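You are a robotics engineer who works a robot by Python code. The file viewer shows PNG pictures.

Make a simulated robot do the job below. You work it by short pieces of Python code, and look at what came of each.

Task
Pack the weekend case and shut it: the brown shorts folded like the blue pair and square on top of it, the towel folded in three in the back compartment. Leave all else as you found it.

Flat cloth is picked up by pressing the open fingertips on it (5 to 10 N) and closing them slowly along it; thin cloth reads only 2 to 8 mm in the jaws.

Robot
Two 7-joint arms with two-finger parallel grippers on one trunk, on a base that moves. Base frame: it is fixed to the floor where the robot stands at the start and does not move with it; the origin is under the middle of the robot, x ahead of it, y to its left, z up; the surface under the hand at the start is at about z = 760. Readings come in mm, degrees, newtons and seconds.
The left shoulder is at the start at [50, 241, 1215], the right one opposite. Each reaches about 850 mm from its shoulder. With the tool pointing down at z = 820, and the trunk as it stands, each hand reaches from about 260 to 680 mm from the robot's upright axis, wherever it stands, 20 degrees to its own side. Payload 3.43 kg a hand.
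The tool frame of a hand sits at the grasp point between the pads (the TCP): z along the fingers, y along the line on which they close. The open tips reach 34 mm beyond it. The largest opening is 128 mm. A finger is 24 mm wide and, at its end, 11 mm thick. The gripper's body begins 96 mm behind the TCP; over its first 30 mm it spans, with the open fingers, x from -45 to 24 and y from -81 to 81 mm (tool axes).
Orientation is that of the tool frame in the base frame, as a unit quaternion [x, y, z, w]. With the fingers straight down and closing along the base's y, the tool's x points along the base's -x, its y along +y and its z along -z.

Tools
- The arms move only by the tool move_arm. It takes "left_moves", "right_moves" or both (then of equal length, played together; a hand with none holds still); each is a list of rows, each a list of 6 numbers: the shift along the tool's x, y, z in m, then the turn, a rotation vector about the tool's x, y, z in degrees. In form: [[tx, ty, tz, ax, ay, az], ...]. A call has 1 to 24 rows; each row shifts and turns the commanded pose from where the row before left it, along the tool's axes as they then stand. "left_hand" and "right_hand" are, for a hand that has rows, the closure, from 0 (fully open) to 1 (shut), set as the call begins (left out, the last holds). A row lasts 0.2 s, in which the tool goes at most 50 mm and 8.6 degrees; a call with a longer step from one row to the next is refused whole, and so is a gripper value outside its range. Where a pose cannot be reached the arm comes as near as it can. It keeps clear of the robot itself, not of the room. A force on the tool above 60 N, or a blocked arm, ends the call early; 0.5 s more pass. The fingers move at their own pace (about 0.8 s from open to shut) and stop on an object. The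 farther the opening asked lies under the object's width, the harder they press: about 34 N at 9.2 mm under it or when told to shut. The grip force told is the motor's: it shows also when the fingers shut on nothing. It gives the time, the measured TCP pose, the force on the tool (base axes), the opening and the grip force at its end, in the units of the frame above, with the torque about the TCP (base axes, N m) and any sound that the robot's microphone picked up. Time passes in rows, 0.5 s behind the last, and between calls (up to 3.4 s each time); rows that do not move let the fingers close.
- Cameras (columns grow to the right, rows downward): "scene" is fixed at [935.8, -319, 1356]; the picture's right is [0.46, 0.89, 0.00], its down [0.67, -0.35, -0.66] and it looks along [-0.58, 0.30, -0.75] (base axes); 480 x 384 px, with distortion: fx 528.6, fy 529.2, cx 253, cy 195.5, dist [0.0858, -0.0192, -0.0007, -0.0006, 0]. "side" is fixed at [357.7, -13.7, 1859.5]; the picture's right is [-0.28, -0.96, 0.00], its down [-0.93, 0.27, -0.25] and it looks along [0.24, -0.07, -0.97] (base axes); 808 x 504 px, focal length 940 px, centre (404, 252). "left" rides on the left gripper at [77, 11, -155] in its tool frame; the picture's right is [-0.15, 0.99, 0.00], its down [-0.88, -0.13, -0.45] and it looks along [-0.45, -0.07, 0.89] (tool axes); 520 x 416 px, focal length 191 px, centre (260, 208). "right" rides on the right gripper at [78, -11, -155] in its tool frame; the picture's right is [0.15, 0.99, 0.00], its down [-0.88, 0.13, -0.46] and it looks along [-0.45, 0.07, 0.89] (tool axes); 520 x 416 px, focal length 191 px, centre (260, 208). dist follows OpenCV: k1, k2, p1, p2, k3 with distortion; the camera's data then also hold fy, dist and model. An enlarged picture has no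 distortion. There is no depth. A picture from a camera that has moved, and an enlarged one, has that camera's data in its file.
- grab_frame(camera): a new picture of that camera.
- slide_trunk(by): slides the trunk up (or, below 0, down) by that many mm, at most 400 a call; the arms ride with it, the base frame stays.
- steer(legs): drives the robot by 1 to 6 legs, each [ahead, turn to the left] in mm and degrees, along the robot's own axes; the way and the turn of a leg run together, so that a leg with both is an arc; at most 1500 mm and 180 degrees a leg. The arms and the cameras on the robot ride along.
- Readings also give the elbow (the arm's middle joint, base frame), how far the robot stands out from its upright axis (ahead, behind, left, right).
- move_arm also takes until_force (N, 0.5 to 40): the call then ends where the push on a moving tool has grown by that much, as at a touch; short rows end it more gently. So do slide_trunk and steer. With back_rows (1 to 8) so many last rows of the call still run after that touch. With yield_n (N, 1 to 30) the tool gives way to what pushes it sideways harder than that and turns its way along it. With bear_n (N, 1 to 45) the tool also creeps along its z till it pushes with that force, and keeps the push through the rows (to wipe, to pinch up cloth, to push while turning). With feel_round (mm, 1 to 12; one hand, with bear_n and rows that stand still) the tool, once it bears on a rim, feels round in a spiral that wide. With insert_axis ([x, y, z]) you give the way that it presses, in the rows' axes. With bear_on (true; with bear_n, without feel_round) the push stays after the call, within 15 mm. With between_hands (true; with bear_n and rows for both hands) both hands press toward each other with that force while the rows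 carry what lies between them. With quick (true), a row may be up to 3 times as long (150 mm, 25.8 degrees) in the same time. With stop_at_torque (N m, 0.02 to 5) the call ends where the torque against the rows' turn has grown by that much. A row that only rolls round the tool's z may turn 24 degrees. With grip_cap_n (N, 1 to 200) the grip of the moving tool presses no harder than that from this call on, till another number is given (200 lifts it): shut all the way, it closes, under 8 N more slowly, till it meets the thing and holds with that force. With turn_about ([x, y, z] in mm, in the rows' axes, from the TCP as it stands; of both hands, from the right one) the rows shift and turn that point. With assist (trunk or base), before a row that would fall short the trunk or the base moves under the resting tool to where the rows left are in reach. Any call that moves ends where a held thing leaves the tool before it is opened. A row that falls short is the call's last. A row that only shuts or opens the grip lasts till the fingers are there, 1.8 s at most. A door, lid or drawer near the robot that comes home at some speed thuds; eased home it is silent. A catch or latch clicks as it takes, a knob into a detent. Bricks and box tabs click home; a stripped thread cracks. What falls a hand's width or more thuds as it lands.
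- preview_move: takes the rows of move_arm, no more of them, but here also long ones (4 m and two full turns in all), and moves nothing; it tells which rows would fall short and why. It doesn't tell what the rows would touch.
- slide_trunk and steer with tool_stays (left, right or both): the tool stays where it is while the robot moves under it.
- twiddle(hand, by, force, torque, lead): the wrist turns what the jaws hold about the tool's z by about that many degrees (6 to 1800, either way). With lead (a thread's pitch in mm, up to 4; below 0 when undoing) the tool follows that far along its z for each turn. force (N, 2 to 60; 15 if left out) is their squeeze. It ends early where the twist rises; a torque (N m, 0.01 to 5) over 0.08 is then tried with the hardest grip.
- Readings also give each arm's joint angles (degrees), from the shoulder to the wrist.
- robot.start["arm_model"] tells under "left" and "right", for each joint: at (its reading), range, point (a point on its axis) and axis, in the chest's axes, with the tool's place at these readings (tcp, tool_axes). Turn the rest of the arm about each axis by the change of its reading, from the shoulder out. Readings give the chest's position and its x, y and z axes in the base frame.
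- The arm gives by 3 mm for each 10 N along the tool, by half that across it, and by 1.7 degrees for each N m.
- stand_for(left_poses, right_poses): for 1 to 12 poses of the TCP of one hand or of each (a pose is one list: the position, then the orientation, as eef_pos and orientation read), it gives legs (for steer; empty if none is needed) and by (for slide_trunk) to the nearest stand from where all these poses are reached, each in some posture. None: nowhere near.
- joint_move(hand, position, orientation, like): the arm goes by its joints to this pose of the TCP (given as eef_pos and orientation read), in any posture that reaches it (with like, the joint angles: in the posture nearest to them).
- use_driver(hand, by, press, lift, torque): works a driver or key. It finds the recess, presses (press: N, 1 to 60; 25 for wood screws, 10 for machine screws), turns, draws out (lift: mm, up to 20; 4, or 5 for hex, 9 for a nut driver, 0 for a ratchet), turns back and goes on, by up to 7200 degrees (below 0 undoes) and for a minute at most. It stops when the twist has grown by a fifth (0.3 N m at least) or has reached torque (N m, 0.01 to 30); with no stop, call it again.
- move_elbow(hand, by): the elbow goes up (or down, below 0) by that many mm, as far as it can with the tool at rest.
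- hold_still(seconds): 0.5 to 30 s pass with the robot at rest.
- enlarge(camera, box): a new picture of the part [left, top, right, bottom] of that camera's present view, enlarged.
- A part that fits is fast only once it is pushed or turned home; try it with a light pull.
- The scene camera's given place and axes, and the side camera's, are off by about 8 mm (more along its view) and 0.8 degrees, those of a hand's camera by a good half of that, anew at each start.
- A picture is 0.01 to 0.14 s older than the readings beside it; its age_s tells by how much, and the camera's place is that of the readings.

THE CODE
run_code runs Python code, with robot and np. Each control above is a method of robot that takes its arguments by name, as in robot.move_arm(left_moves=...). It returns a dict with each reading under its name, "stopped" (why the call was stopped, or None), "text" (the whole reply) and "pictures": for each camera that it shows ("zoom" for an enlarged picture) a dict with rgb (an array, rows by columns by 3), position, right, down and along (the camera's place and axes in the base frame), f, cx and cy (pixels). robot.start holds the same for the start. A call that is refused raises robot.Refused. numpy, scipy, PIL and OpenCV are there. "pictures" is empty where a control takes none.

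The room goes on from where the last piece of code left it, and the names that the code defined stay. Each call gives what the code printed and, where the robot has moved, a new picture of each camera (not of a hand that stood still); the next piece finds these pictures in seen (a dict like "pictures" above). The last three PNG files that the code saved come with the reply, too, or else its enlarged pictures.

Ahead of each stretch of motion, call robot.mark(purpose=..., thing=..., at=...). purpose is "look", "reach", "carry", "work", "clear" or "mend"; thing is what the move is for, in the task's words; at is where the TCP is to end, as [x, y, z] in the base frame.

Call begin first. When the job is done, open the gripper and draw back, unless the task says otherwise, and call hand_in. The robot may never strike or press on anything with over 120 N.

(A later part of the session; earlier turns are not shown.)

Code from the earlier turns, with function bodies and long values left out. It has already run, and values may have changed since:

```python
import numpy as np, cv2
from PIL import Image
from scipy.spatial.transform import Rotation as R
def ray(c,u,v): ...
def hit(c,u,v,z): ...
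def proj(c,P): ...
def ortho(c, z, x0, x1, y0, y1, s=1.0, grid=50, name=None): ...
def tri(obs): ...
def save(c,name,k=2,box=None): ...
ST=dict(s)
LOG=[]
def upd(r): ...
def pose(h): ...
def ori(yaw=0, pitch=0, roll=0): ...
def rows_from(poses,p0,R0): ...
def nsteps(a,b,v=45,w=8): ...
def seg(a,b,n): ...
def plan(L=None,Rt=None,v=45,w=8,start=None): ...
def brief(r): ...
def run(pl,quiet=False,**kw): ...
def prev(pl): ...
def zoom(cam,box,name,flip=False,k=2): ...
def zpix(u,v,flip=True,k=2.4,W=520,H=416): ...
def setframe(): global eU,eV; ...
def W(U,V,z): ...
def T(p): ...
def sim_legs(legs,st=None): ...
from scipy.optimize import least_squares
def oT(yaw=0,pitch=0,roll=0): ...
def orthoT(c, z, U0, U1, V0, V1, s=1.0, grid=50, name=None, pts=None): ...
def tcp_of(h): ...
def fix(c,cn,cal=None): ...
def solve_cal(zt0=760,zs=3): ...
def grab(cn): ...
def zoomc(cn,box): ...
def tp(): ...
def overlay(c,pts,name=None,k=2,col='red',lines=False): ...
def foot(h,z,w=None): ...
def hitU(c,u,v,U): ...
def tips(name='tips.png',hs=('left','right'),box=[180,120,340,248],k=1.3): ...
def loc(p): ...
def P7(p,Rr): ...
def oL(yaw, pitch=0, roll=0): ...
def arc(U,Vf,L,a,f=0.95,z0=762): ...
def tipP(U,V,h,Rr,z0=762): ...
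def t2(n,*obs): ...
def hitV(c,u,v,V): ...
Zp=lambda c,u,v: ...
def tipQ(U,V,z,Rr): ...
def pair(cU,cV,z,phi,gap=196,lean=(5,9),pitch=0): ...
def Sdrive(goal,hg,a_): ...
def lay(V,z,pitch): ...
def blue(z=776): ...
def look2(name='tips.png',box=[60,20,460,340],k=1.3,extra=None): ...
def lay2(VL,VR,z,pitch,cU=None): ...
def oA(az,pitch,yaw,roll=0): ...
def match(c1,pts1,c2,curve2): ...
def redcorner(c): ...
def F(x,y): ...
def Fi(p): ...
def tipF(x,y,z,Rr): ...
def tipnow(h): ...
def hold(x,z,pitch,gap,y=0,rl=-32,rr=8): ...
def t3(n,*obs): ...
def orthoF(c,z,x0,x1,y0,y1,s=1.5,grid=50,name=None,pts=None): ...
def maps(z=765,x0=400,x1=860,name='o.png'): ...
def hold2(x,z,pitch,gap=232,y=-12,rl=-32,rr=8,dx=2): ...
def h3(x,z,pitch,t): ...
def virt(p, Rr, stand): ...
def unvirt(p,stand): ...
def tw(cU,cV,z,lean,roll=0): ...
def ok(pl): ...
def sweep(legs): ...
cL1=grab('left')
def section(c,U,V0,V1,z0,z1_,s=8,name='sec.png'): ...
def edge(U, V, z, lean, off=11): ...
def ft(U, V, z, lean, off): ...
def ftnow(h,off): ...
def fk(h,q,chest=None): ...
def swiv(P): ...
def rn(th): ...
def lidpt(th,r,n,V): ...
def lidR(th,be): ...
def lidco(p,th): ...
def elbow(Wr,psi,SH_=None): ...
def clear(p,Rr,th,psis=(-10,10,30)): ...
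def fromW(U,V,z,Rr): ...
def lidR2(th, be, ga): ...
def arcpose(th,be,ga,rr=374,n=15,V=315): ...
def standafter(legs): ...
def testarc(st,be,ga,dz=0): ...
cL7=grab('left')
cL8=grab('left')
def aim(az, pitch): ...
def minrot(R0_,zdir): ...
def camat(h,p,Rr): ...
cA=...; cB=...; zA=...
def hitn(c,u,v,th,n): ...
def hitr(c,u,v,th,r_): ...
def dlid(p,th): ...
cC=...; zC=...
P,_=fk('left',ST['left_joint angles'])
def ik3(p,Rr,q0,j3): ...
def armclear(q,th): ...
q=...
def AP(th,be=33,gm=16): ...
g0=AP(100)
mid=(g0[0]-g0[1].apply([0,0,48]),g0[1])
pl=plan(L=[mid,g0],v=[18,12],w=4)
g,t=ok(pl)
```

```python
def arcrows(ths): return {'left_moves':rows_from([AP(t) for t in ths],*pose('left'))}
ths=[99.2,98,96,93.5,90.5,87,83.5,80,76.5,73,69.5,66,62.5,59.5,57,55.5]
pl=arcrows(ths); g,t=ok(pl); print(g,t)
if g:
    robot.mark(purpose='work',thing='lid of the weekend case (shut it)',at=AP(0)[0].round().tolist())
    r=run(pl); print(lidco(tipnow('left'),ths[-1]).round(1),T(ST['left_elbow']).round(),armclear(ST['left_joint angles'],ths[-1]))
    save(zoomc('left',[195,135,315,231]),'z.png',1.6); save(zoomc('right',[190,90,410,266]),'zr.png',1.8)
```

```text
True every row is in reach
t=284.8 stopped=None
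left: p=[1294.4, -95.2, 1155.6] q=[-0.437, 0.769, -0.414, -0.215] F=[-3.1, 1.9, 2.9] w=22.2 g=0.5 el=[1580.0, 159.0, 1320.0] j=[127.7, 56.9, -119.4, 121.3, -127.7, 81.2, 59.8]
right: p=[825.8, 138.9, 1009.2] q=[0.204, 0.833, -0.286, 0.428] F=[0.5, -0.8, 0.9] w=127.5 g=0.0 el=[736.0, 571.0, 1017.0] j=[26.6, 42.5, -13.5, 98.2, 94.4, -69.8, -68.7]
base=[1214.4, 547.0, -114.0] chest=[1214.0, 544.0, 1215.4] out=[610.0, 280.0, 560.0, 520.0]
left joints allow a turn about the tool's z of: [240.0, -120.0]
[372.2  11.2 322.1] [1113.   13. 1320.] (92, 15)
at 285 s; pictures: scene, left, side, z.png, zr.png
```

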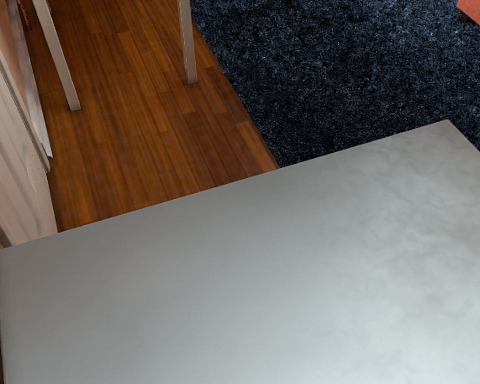

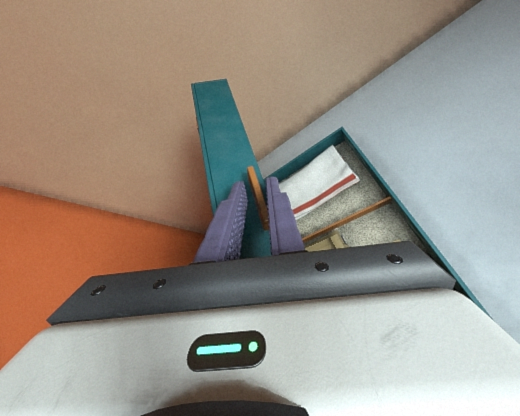

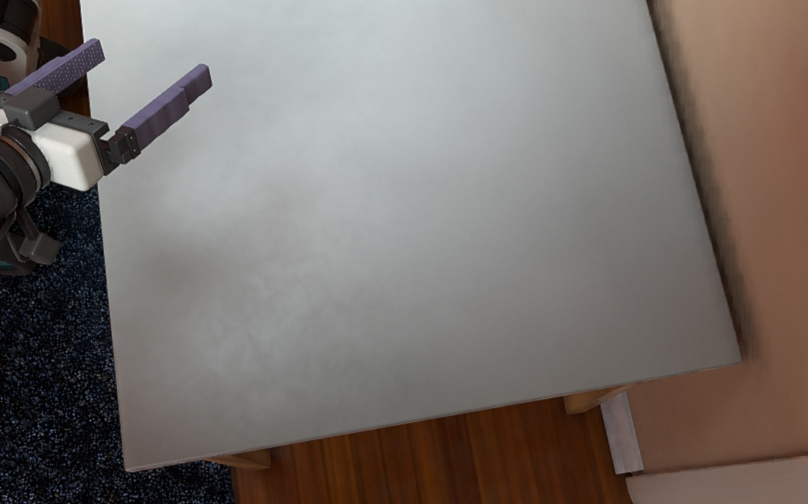

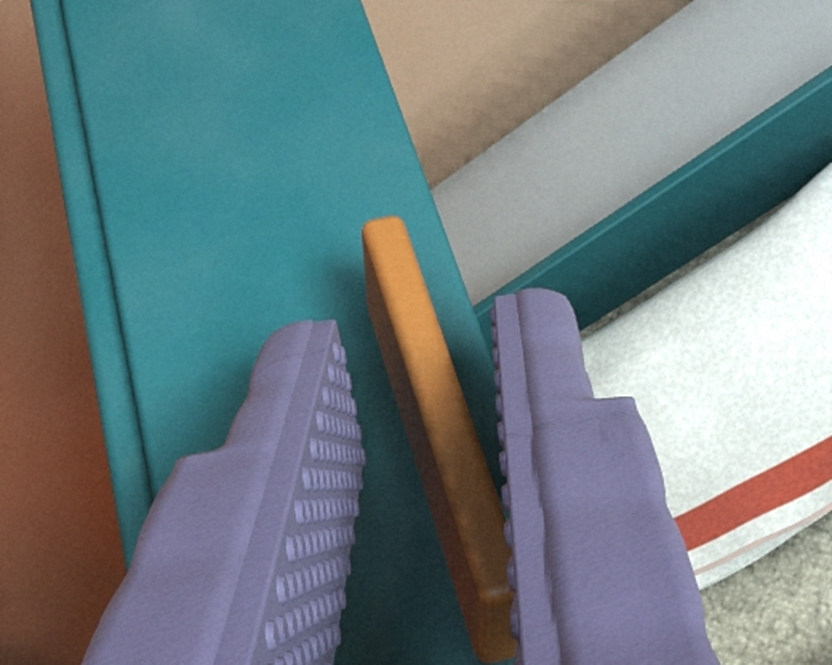

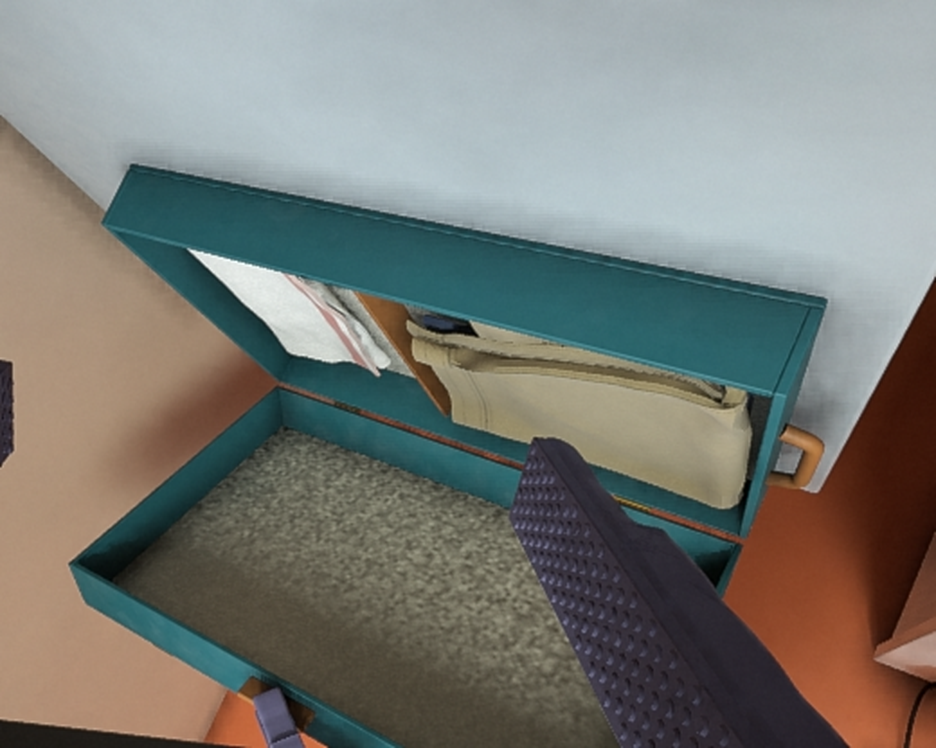

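```python
ths=[54,51.5,48.5,45,41.5,38,34.5,31,27.5,24,20.5,17,14,11,8.5,6.5,5,3.8,2.8,2.0,1.3,0.7,0.2,-0.3]
pl=arcrows(ths); g,t=ok(pl); print(g,t)
if g:
    r=run(pl); print(lidco(tipnow('left'),0).round(1),T(ST['left_elbow']).round(),armclear(ST['left_joint angles'],0))
    save(zoomc('left',[195,135,315,231]),'z.png',1.6); save(zoomc('right',[200,90,400,250]),'zr.png',1.8)
```

```text
True every row is in reach
t=290.0 stopped=None
left: p=[1111.0, -74.7, 841.6] q=[-0.184, 0.777, -0.585, 0.145] F=[-2.9, 2.6, 3.0] w=21.8 g=0.1 el=[1230.0, 176.0, 1102.0] j=[70.6, -11.5, -134.6, 45.2, -139.3, 93.4, 44.7]
right: p=[825.6, 138.6, 1009.0] q=[0.204, 0.833, -0.286, 0.428] F=[0.6, -1.1, 0.7] w=127.5 g=0.2 el=[736.0, 570.0, 1017.0] j=[26.7, 42.5, -13.5, 98.2, 94.4, -69.8, -68.6]
base=[1214.4, 547.0, -114.0] chest=[1213.8, 543.9, 1215.0] out=[640.0, 280.0, 300.0, 520.0]
left joints allow a turn about the tool's z of: [220.0, -130.0]
[372.2   9.  319.9] [ 763.   31. 1102.] (67, 32)
at 290 s; pictures: scene, left, side, z.png, zr.png
```

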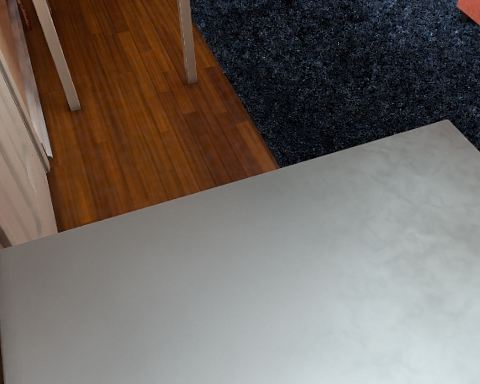

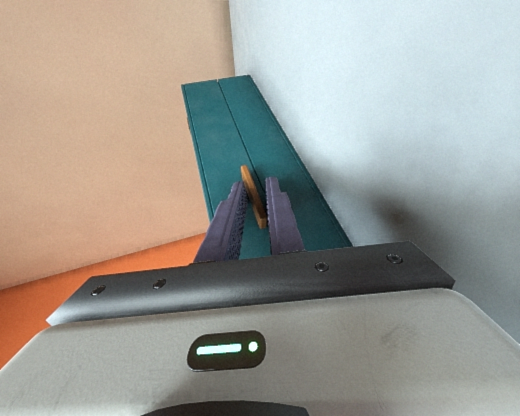

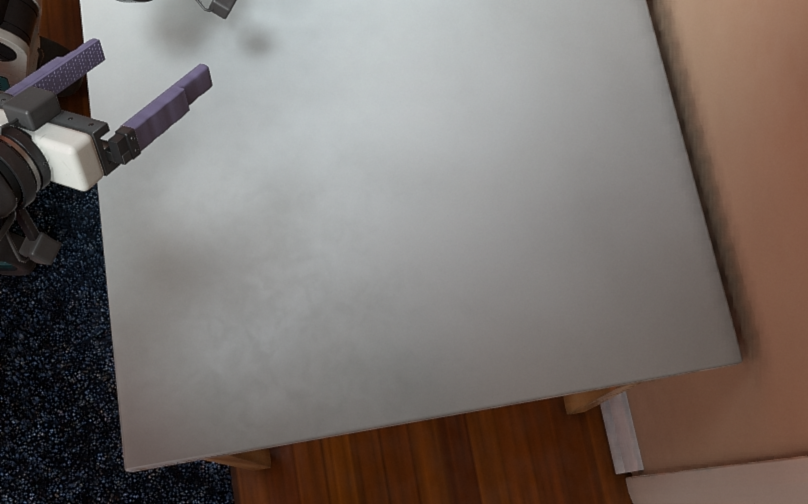

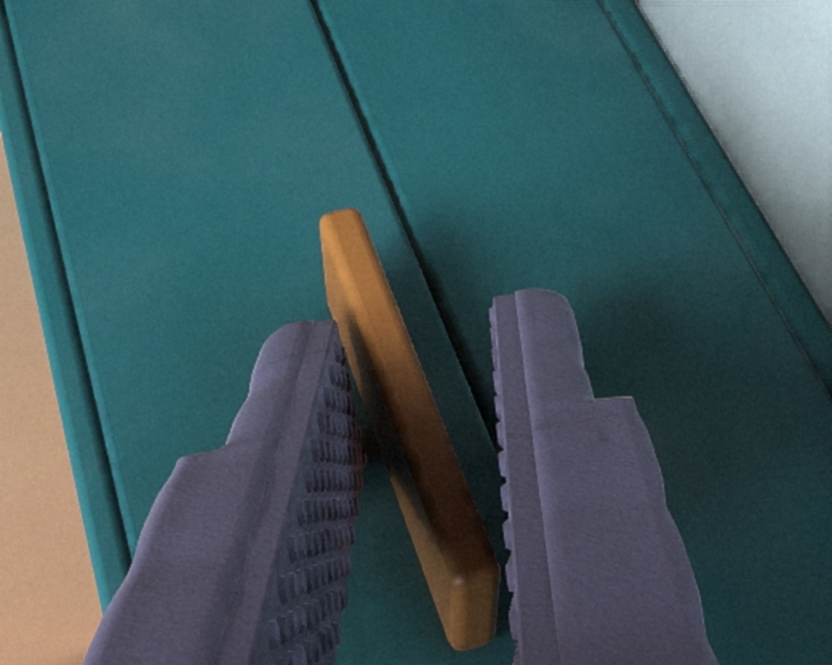

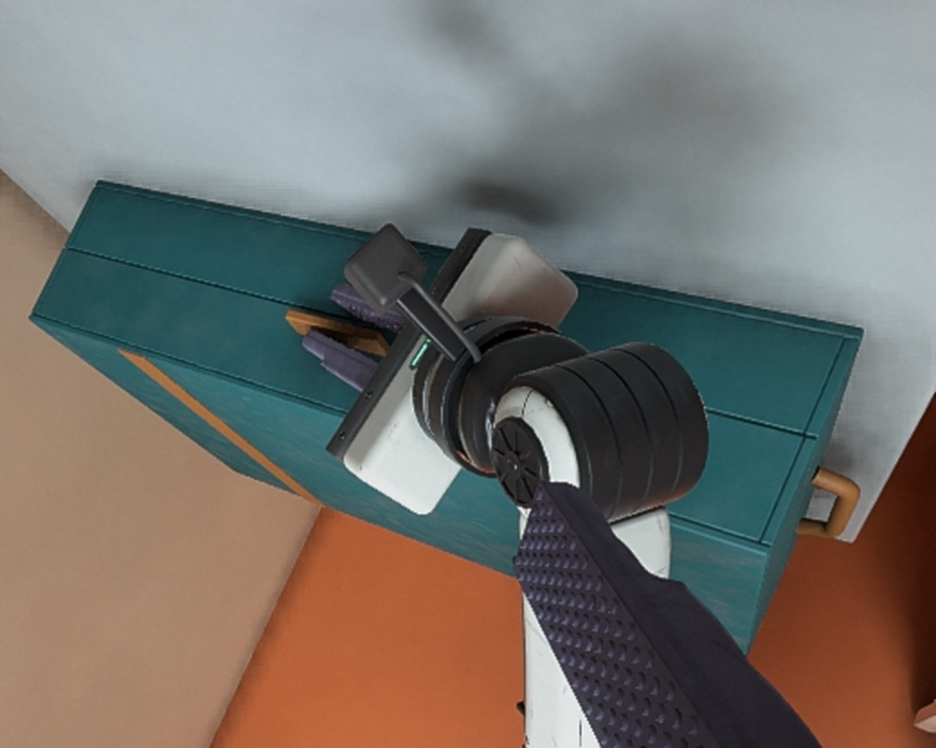

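```python
p,Rr=pose('left')
b1=(p-Rr.apply([0,0,70])-np.array([0,0,4]),Rr)
Rf=Rr*R.from_rotvec([0,0,0]); b2=fromW(590,10,1090,Rf); b3=fromW(620,-20,1170,Rf)
print(T(b1[0]).round(),T(b3[0]).round(),ok(plan(L=[b1,b2,b3])))
robot.mark(purpose='clear',thing='lid of the weekend case',at=b3[0].round().tolist())
g,t=ok(plan(L=[b1,b2,b3]))
if g:
    r=run(plan(L=[b1],v=18),quiet=True,left_hand=1-44/128); print(r['stopped'],r['left_contact_force'])
    r=run(plan(L=[seg(b1,b2,3)[0],b2,b3],v=40),left_hand=0); print(T(ST['left_elbow']).round())
zr=zoomc('right',[200,90,400,250]); save(zr,'zr.png',2); cF=grab('left'); save(cF,'l.png',2)
```

```text
[633. 236. 857.] [ 744.  170. 1105.] (True, 'every row is in reach')
None [-1.1, 2.7, 4.1]
t=294.2 stopped=None
left: p=[1198.3, 40.0, 1105.9] q=[-0.187, 0.778, -0.582, 0.144] F=[-0.5, 1.7, 2.2] w=127.9 g=0.0 el=[1289.0, 176.0, 1391.0] j=[127.1, -1.4, -132.0, 115.5, -101.3, 106.3, 63.9]
right: p=[826.1, 138.6, 1009.2] q=[0.204, 0.833, -0.286, 0.428] F=[-0.4, -2.3, 0.7] w=127.5 g=0.2 el=[736.0, 570.0, 1017.0] j=[26.7, 42.5, -13.6, 98.2, 94.5, -69.8, -68.7]
base=[1214.4, 547.0, -114.0] chest=[1214.1, 544.0, 1215.2] out=[610.0, 280.0, 300.0, 520.0]
left joints allow a turn about the tool's z of: [230.0, -110.0]
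heard: thud
[ 822.   25. 1391.]
at 294 s; pictures: scene, left, side, zr.png, l.png
```

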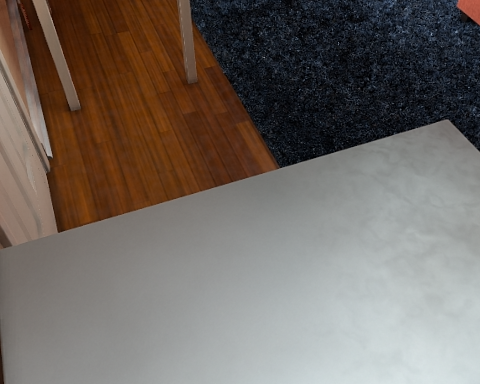

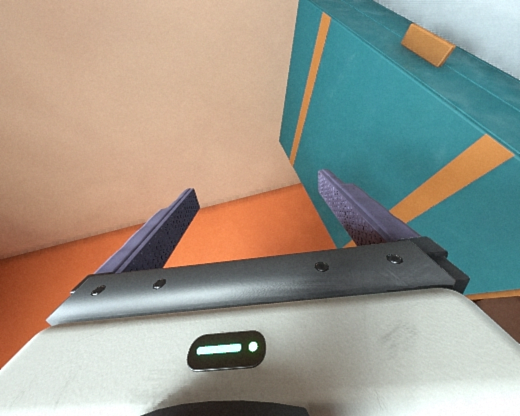

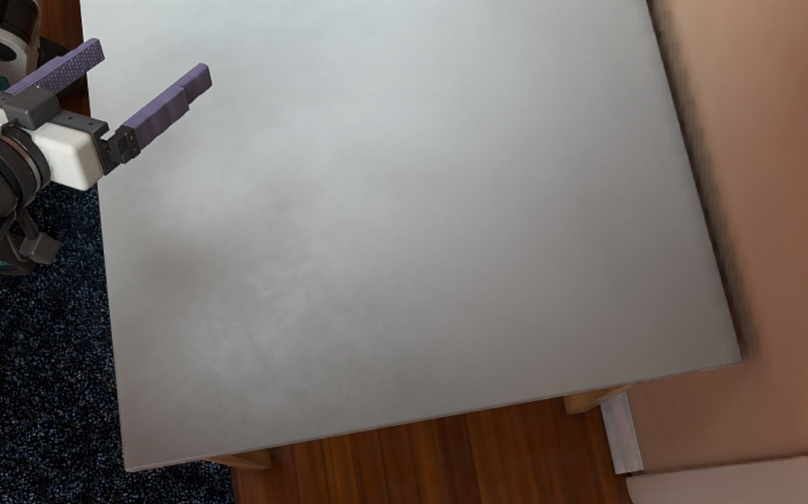

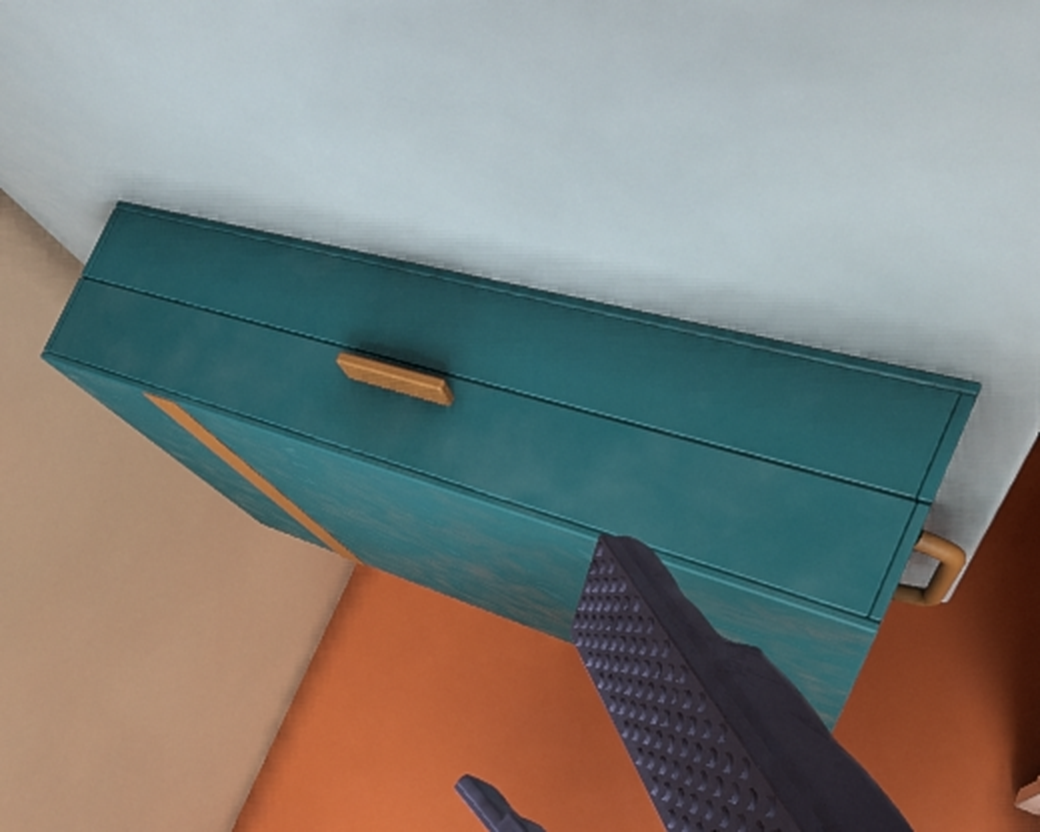

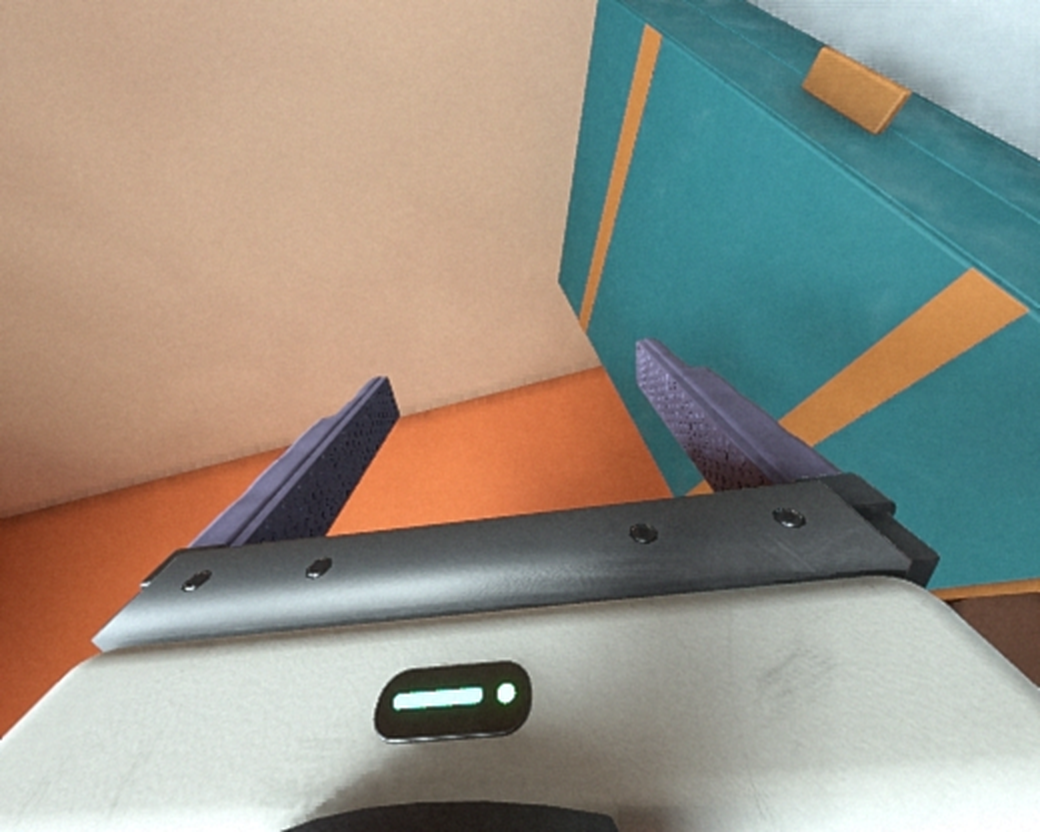

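```python
for r_ in LOG[-3:]: print(r_['t'],[l for l in r_['text'].split('\n') if 'heard' in l],r_['left_contact_force'])
path=seg(b1,b2,12)
for p,Rr in path:
    pts=[p+Rr.apply([x,y,z]) for x in(-12,12) for y in(-75,-64,64,75) for z in(34,0,-40)]+[p+Rr.apply([x,y,-96]) for x in(-45,24) for y in(-81,81)]
    d=[dlid(q,0) for q in pts]; i=int(np.argmin(d)); print(T(pts[i]).round(),round(d[i],1))
cG=grab('right')
I=Image.new('RGB',(1560,624)); I.paste(Image.fromarray(cB['rgb']).resize((780,624),Image.LANCZOS),(0,0)); I.paste(Image.fromarray(cG['rgb']).resize((780,624),Image.LANCZOS),(780,0)); I.save('cmp.png')
print('bottom corners now',T(hit(zr,119/2,203/2,760)).round(),T(hit(zr,981/2,383/2,760)).round(),'before',T(hit(cB,221.5,128.5,760)).round(),T(hit(cB,384.5,161,760)).round())
save(zoomc('right',[390,60,520,330]),'d.png',2)
save(zoomc('right',[205,120,275,176]),'s.png',1.6)
```

```text
290.0 [] [-2.9, 2.6, 3.0]
291.9 [] [-1.1, 2.7, 4.1]
294.2 ['heard: thud'] [-0.5, 1.7, 2.2]
[677. 269. 923.] 42.2
[666. 236. 814.] 37.5
[672. 233. 828.] 29.7
[679. 230. 842.] 23.0
[686. 227. 856.] 16.3
[692. 224. 870.] 9.6
[699. 221. 884.] 2.9
[704. 215. 888.] 0.0
[711. 212. 902.] 12.6
[718. 209. 916.] 26.6
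[704. 219. 930.] 40.4
[711. 217. 944.] 54.4
bottom corners now [709. 581. 760.] [715.  28. 760.] before [709. 590. 760.] [706.  38. 760.]
at 294 s; pictures: cmp.png, d.png, s.png
```

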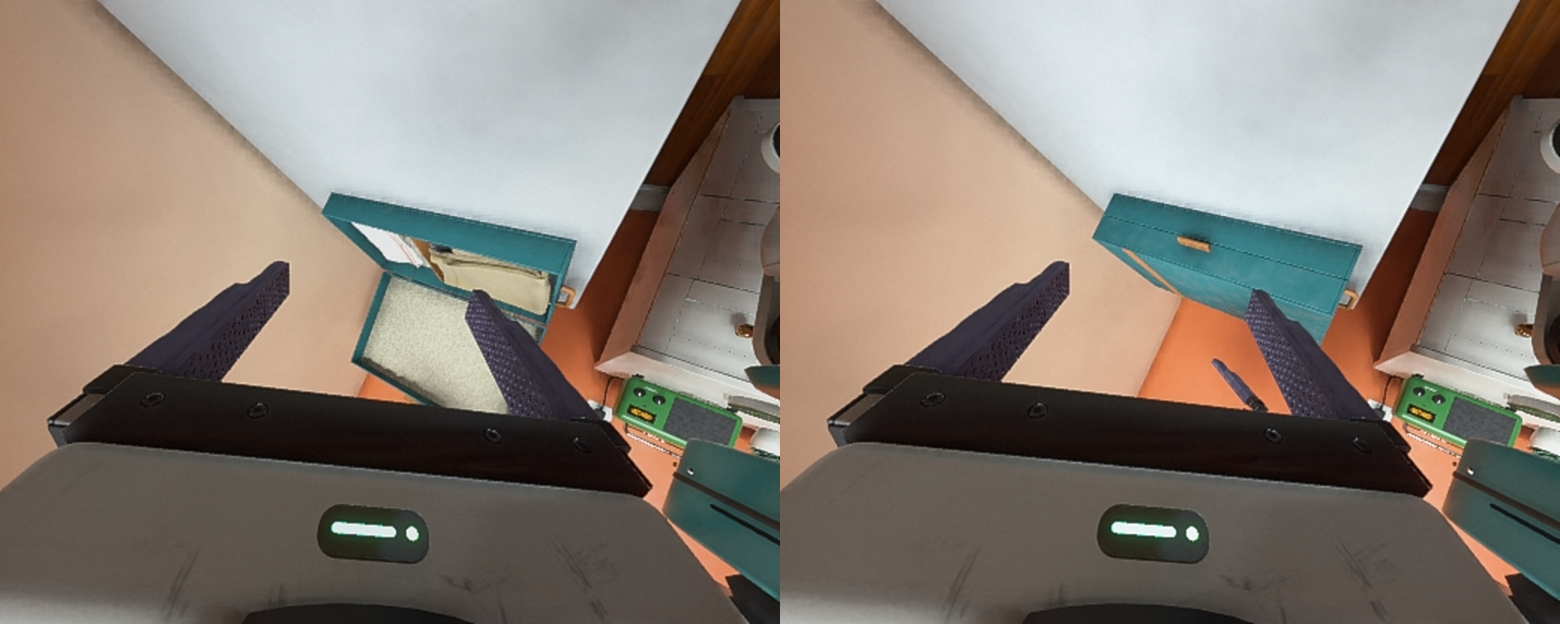

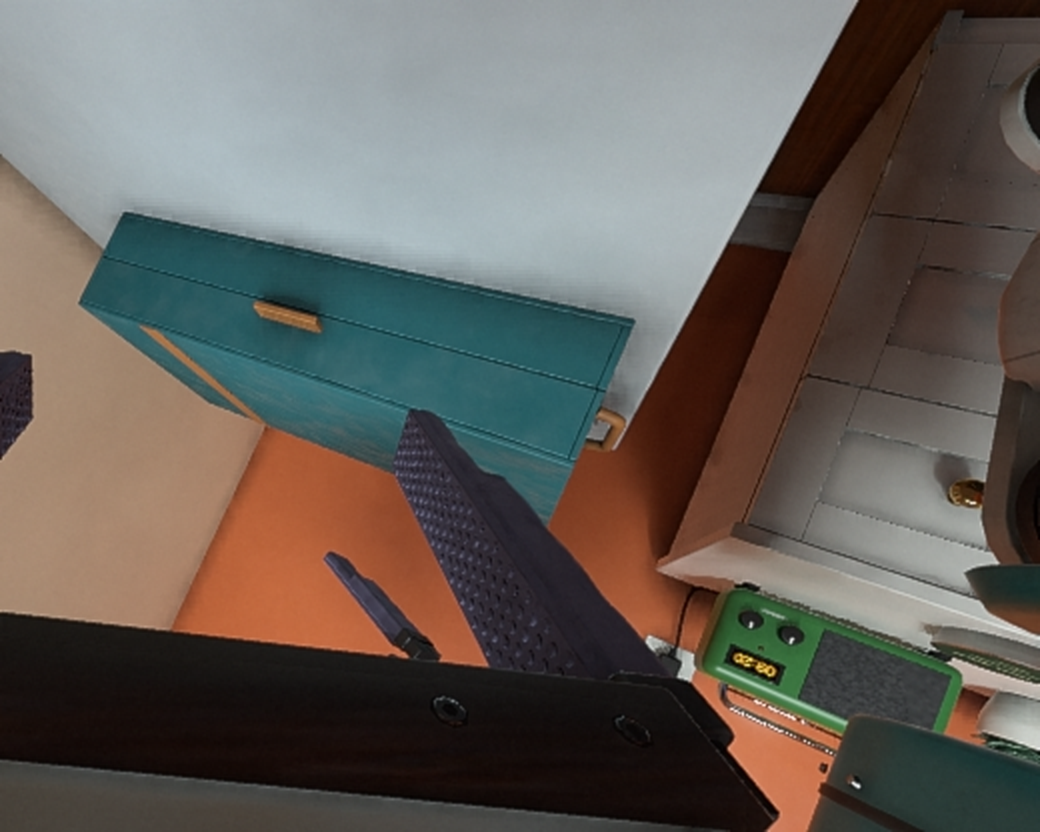

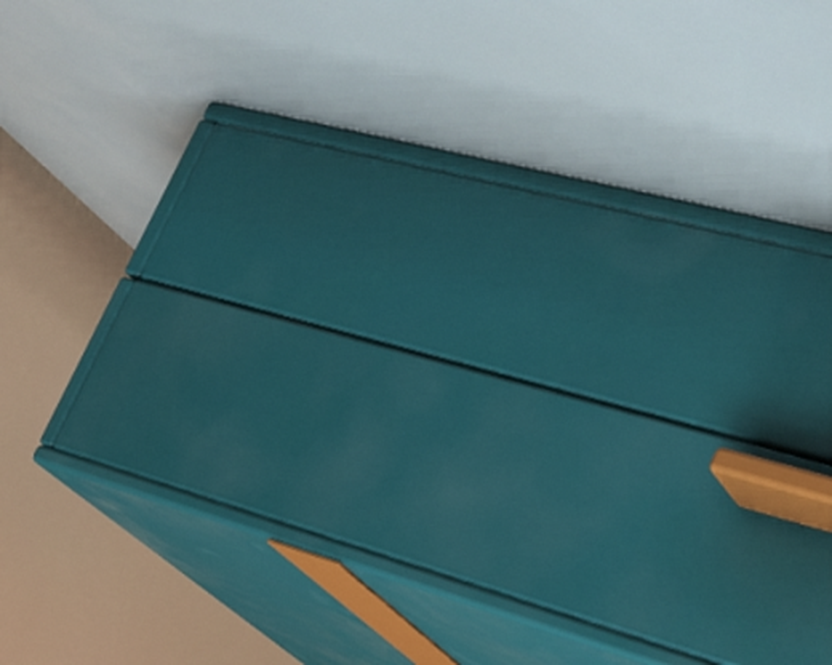

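Request:
hand_in()

```text
Handed in.
```

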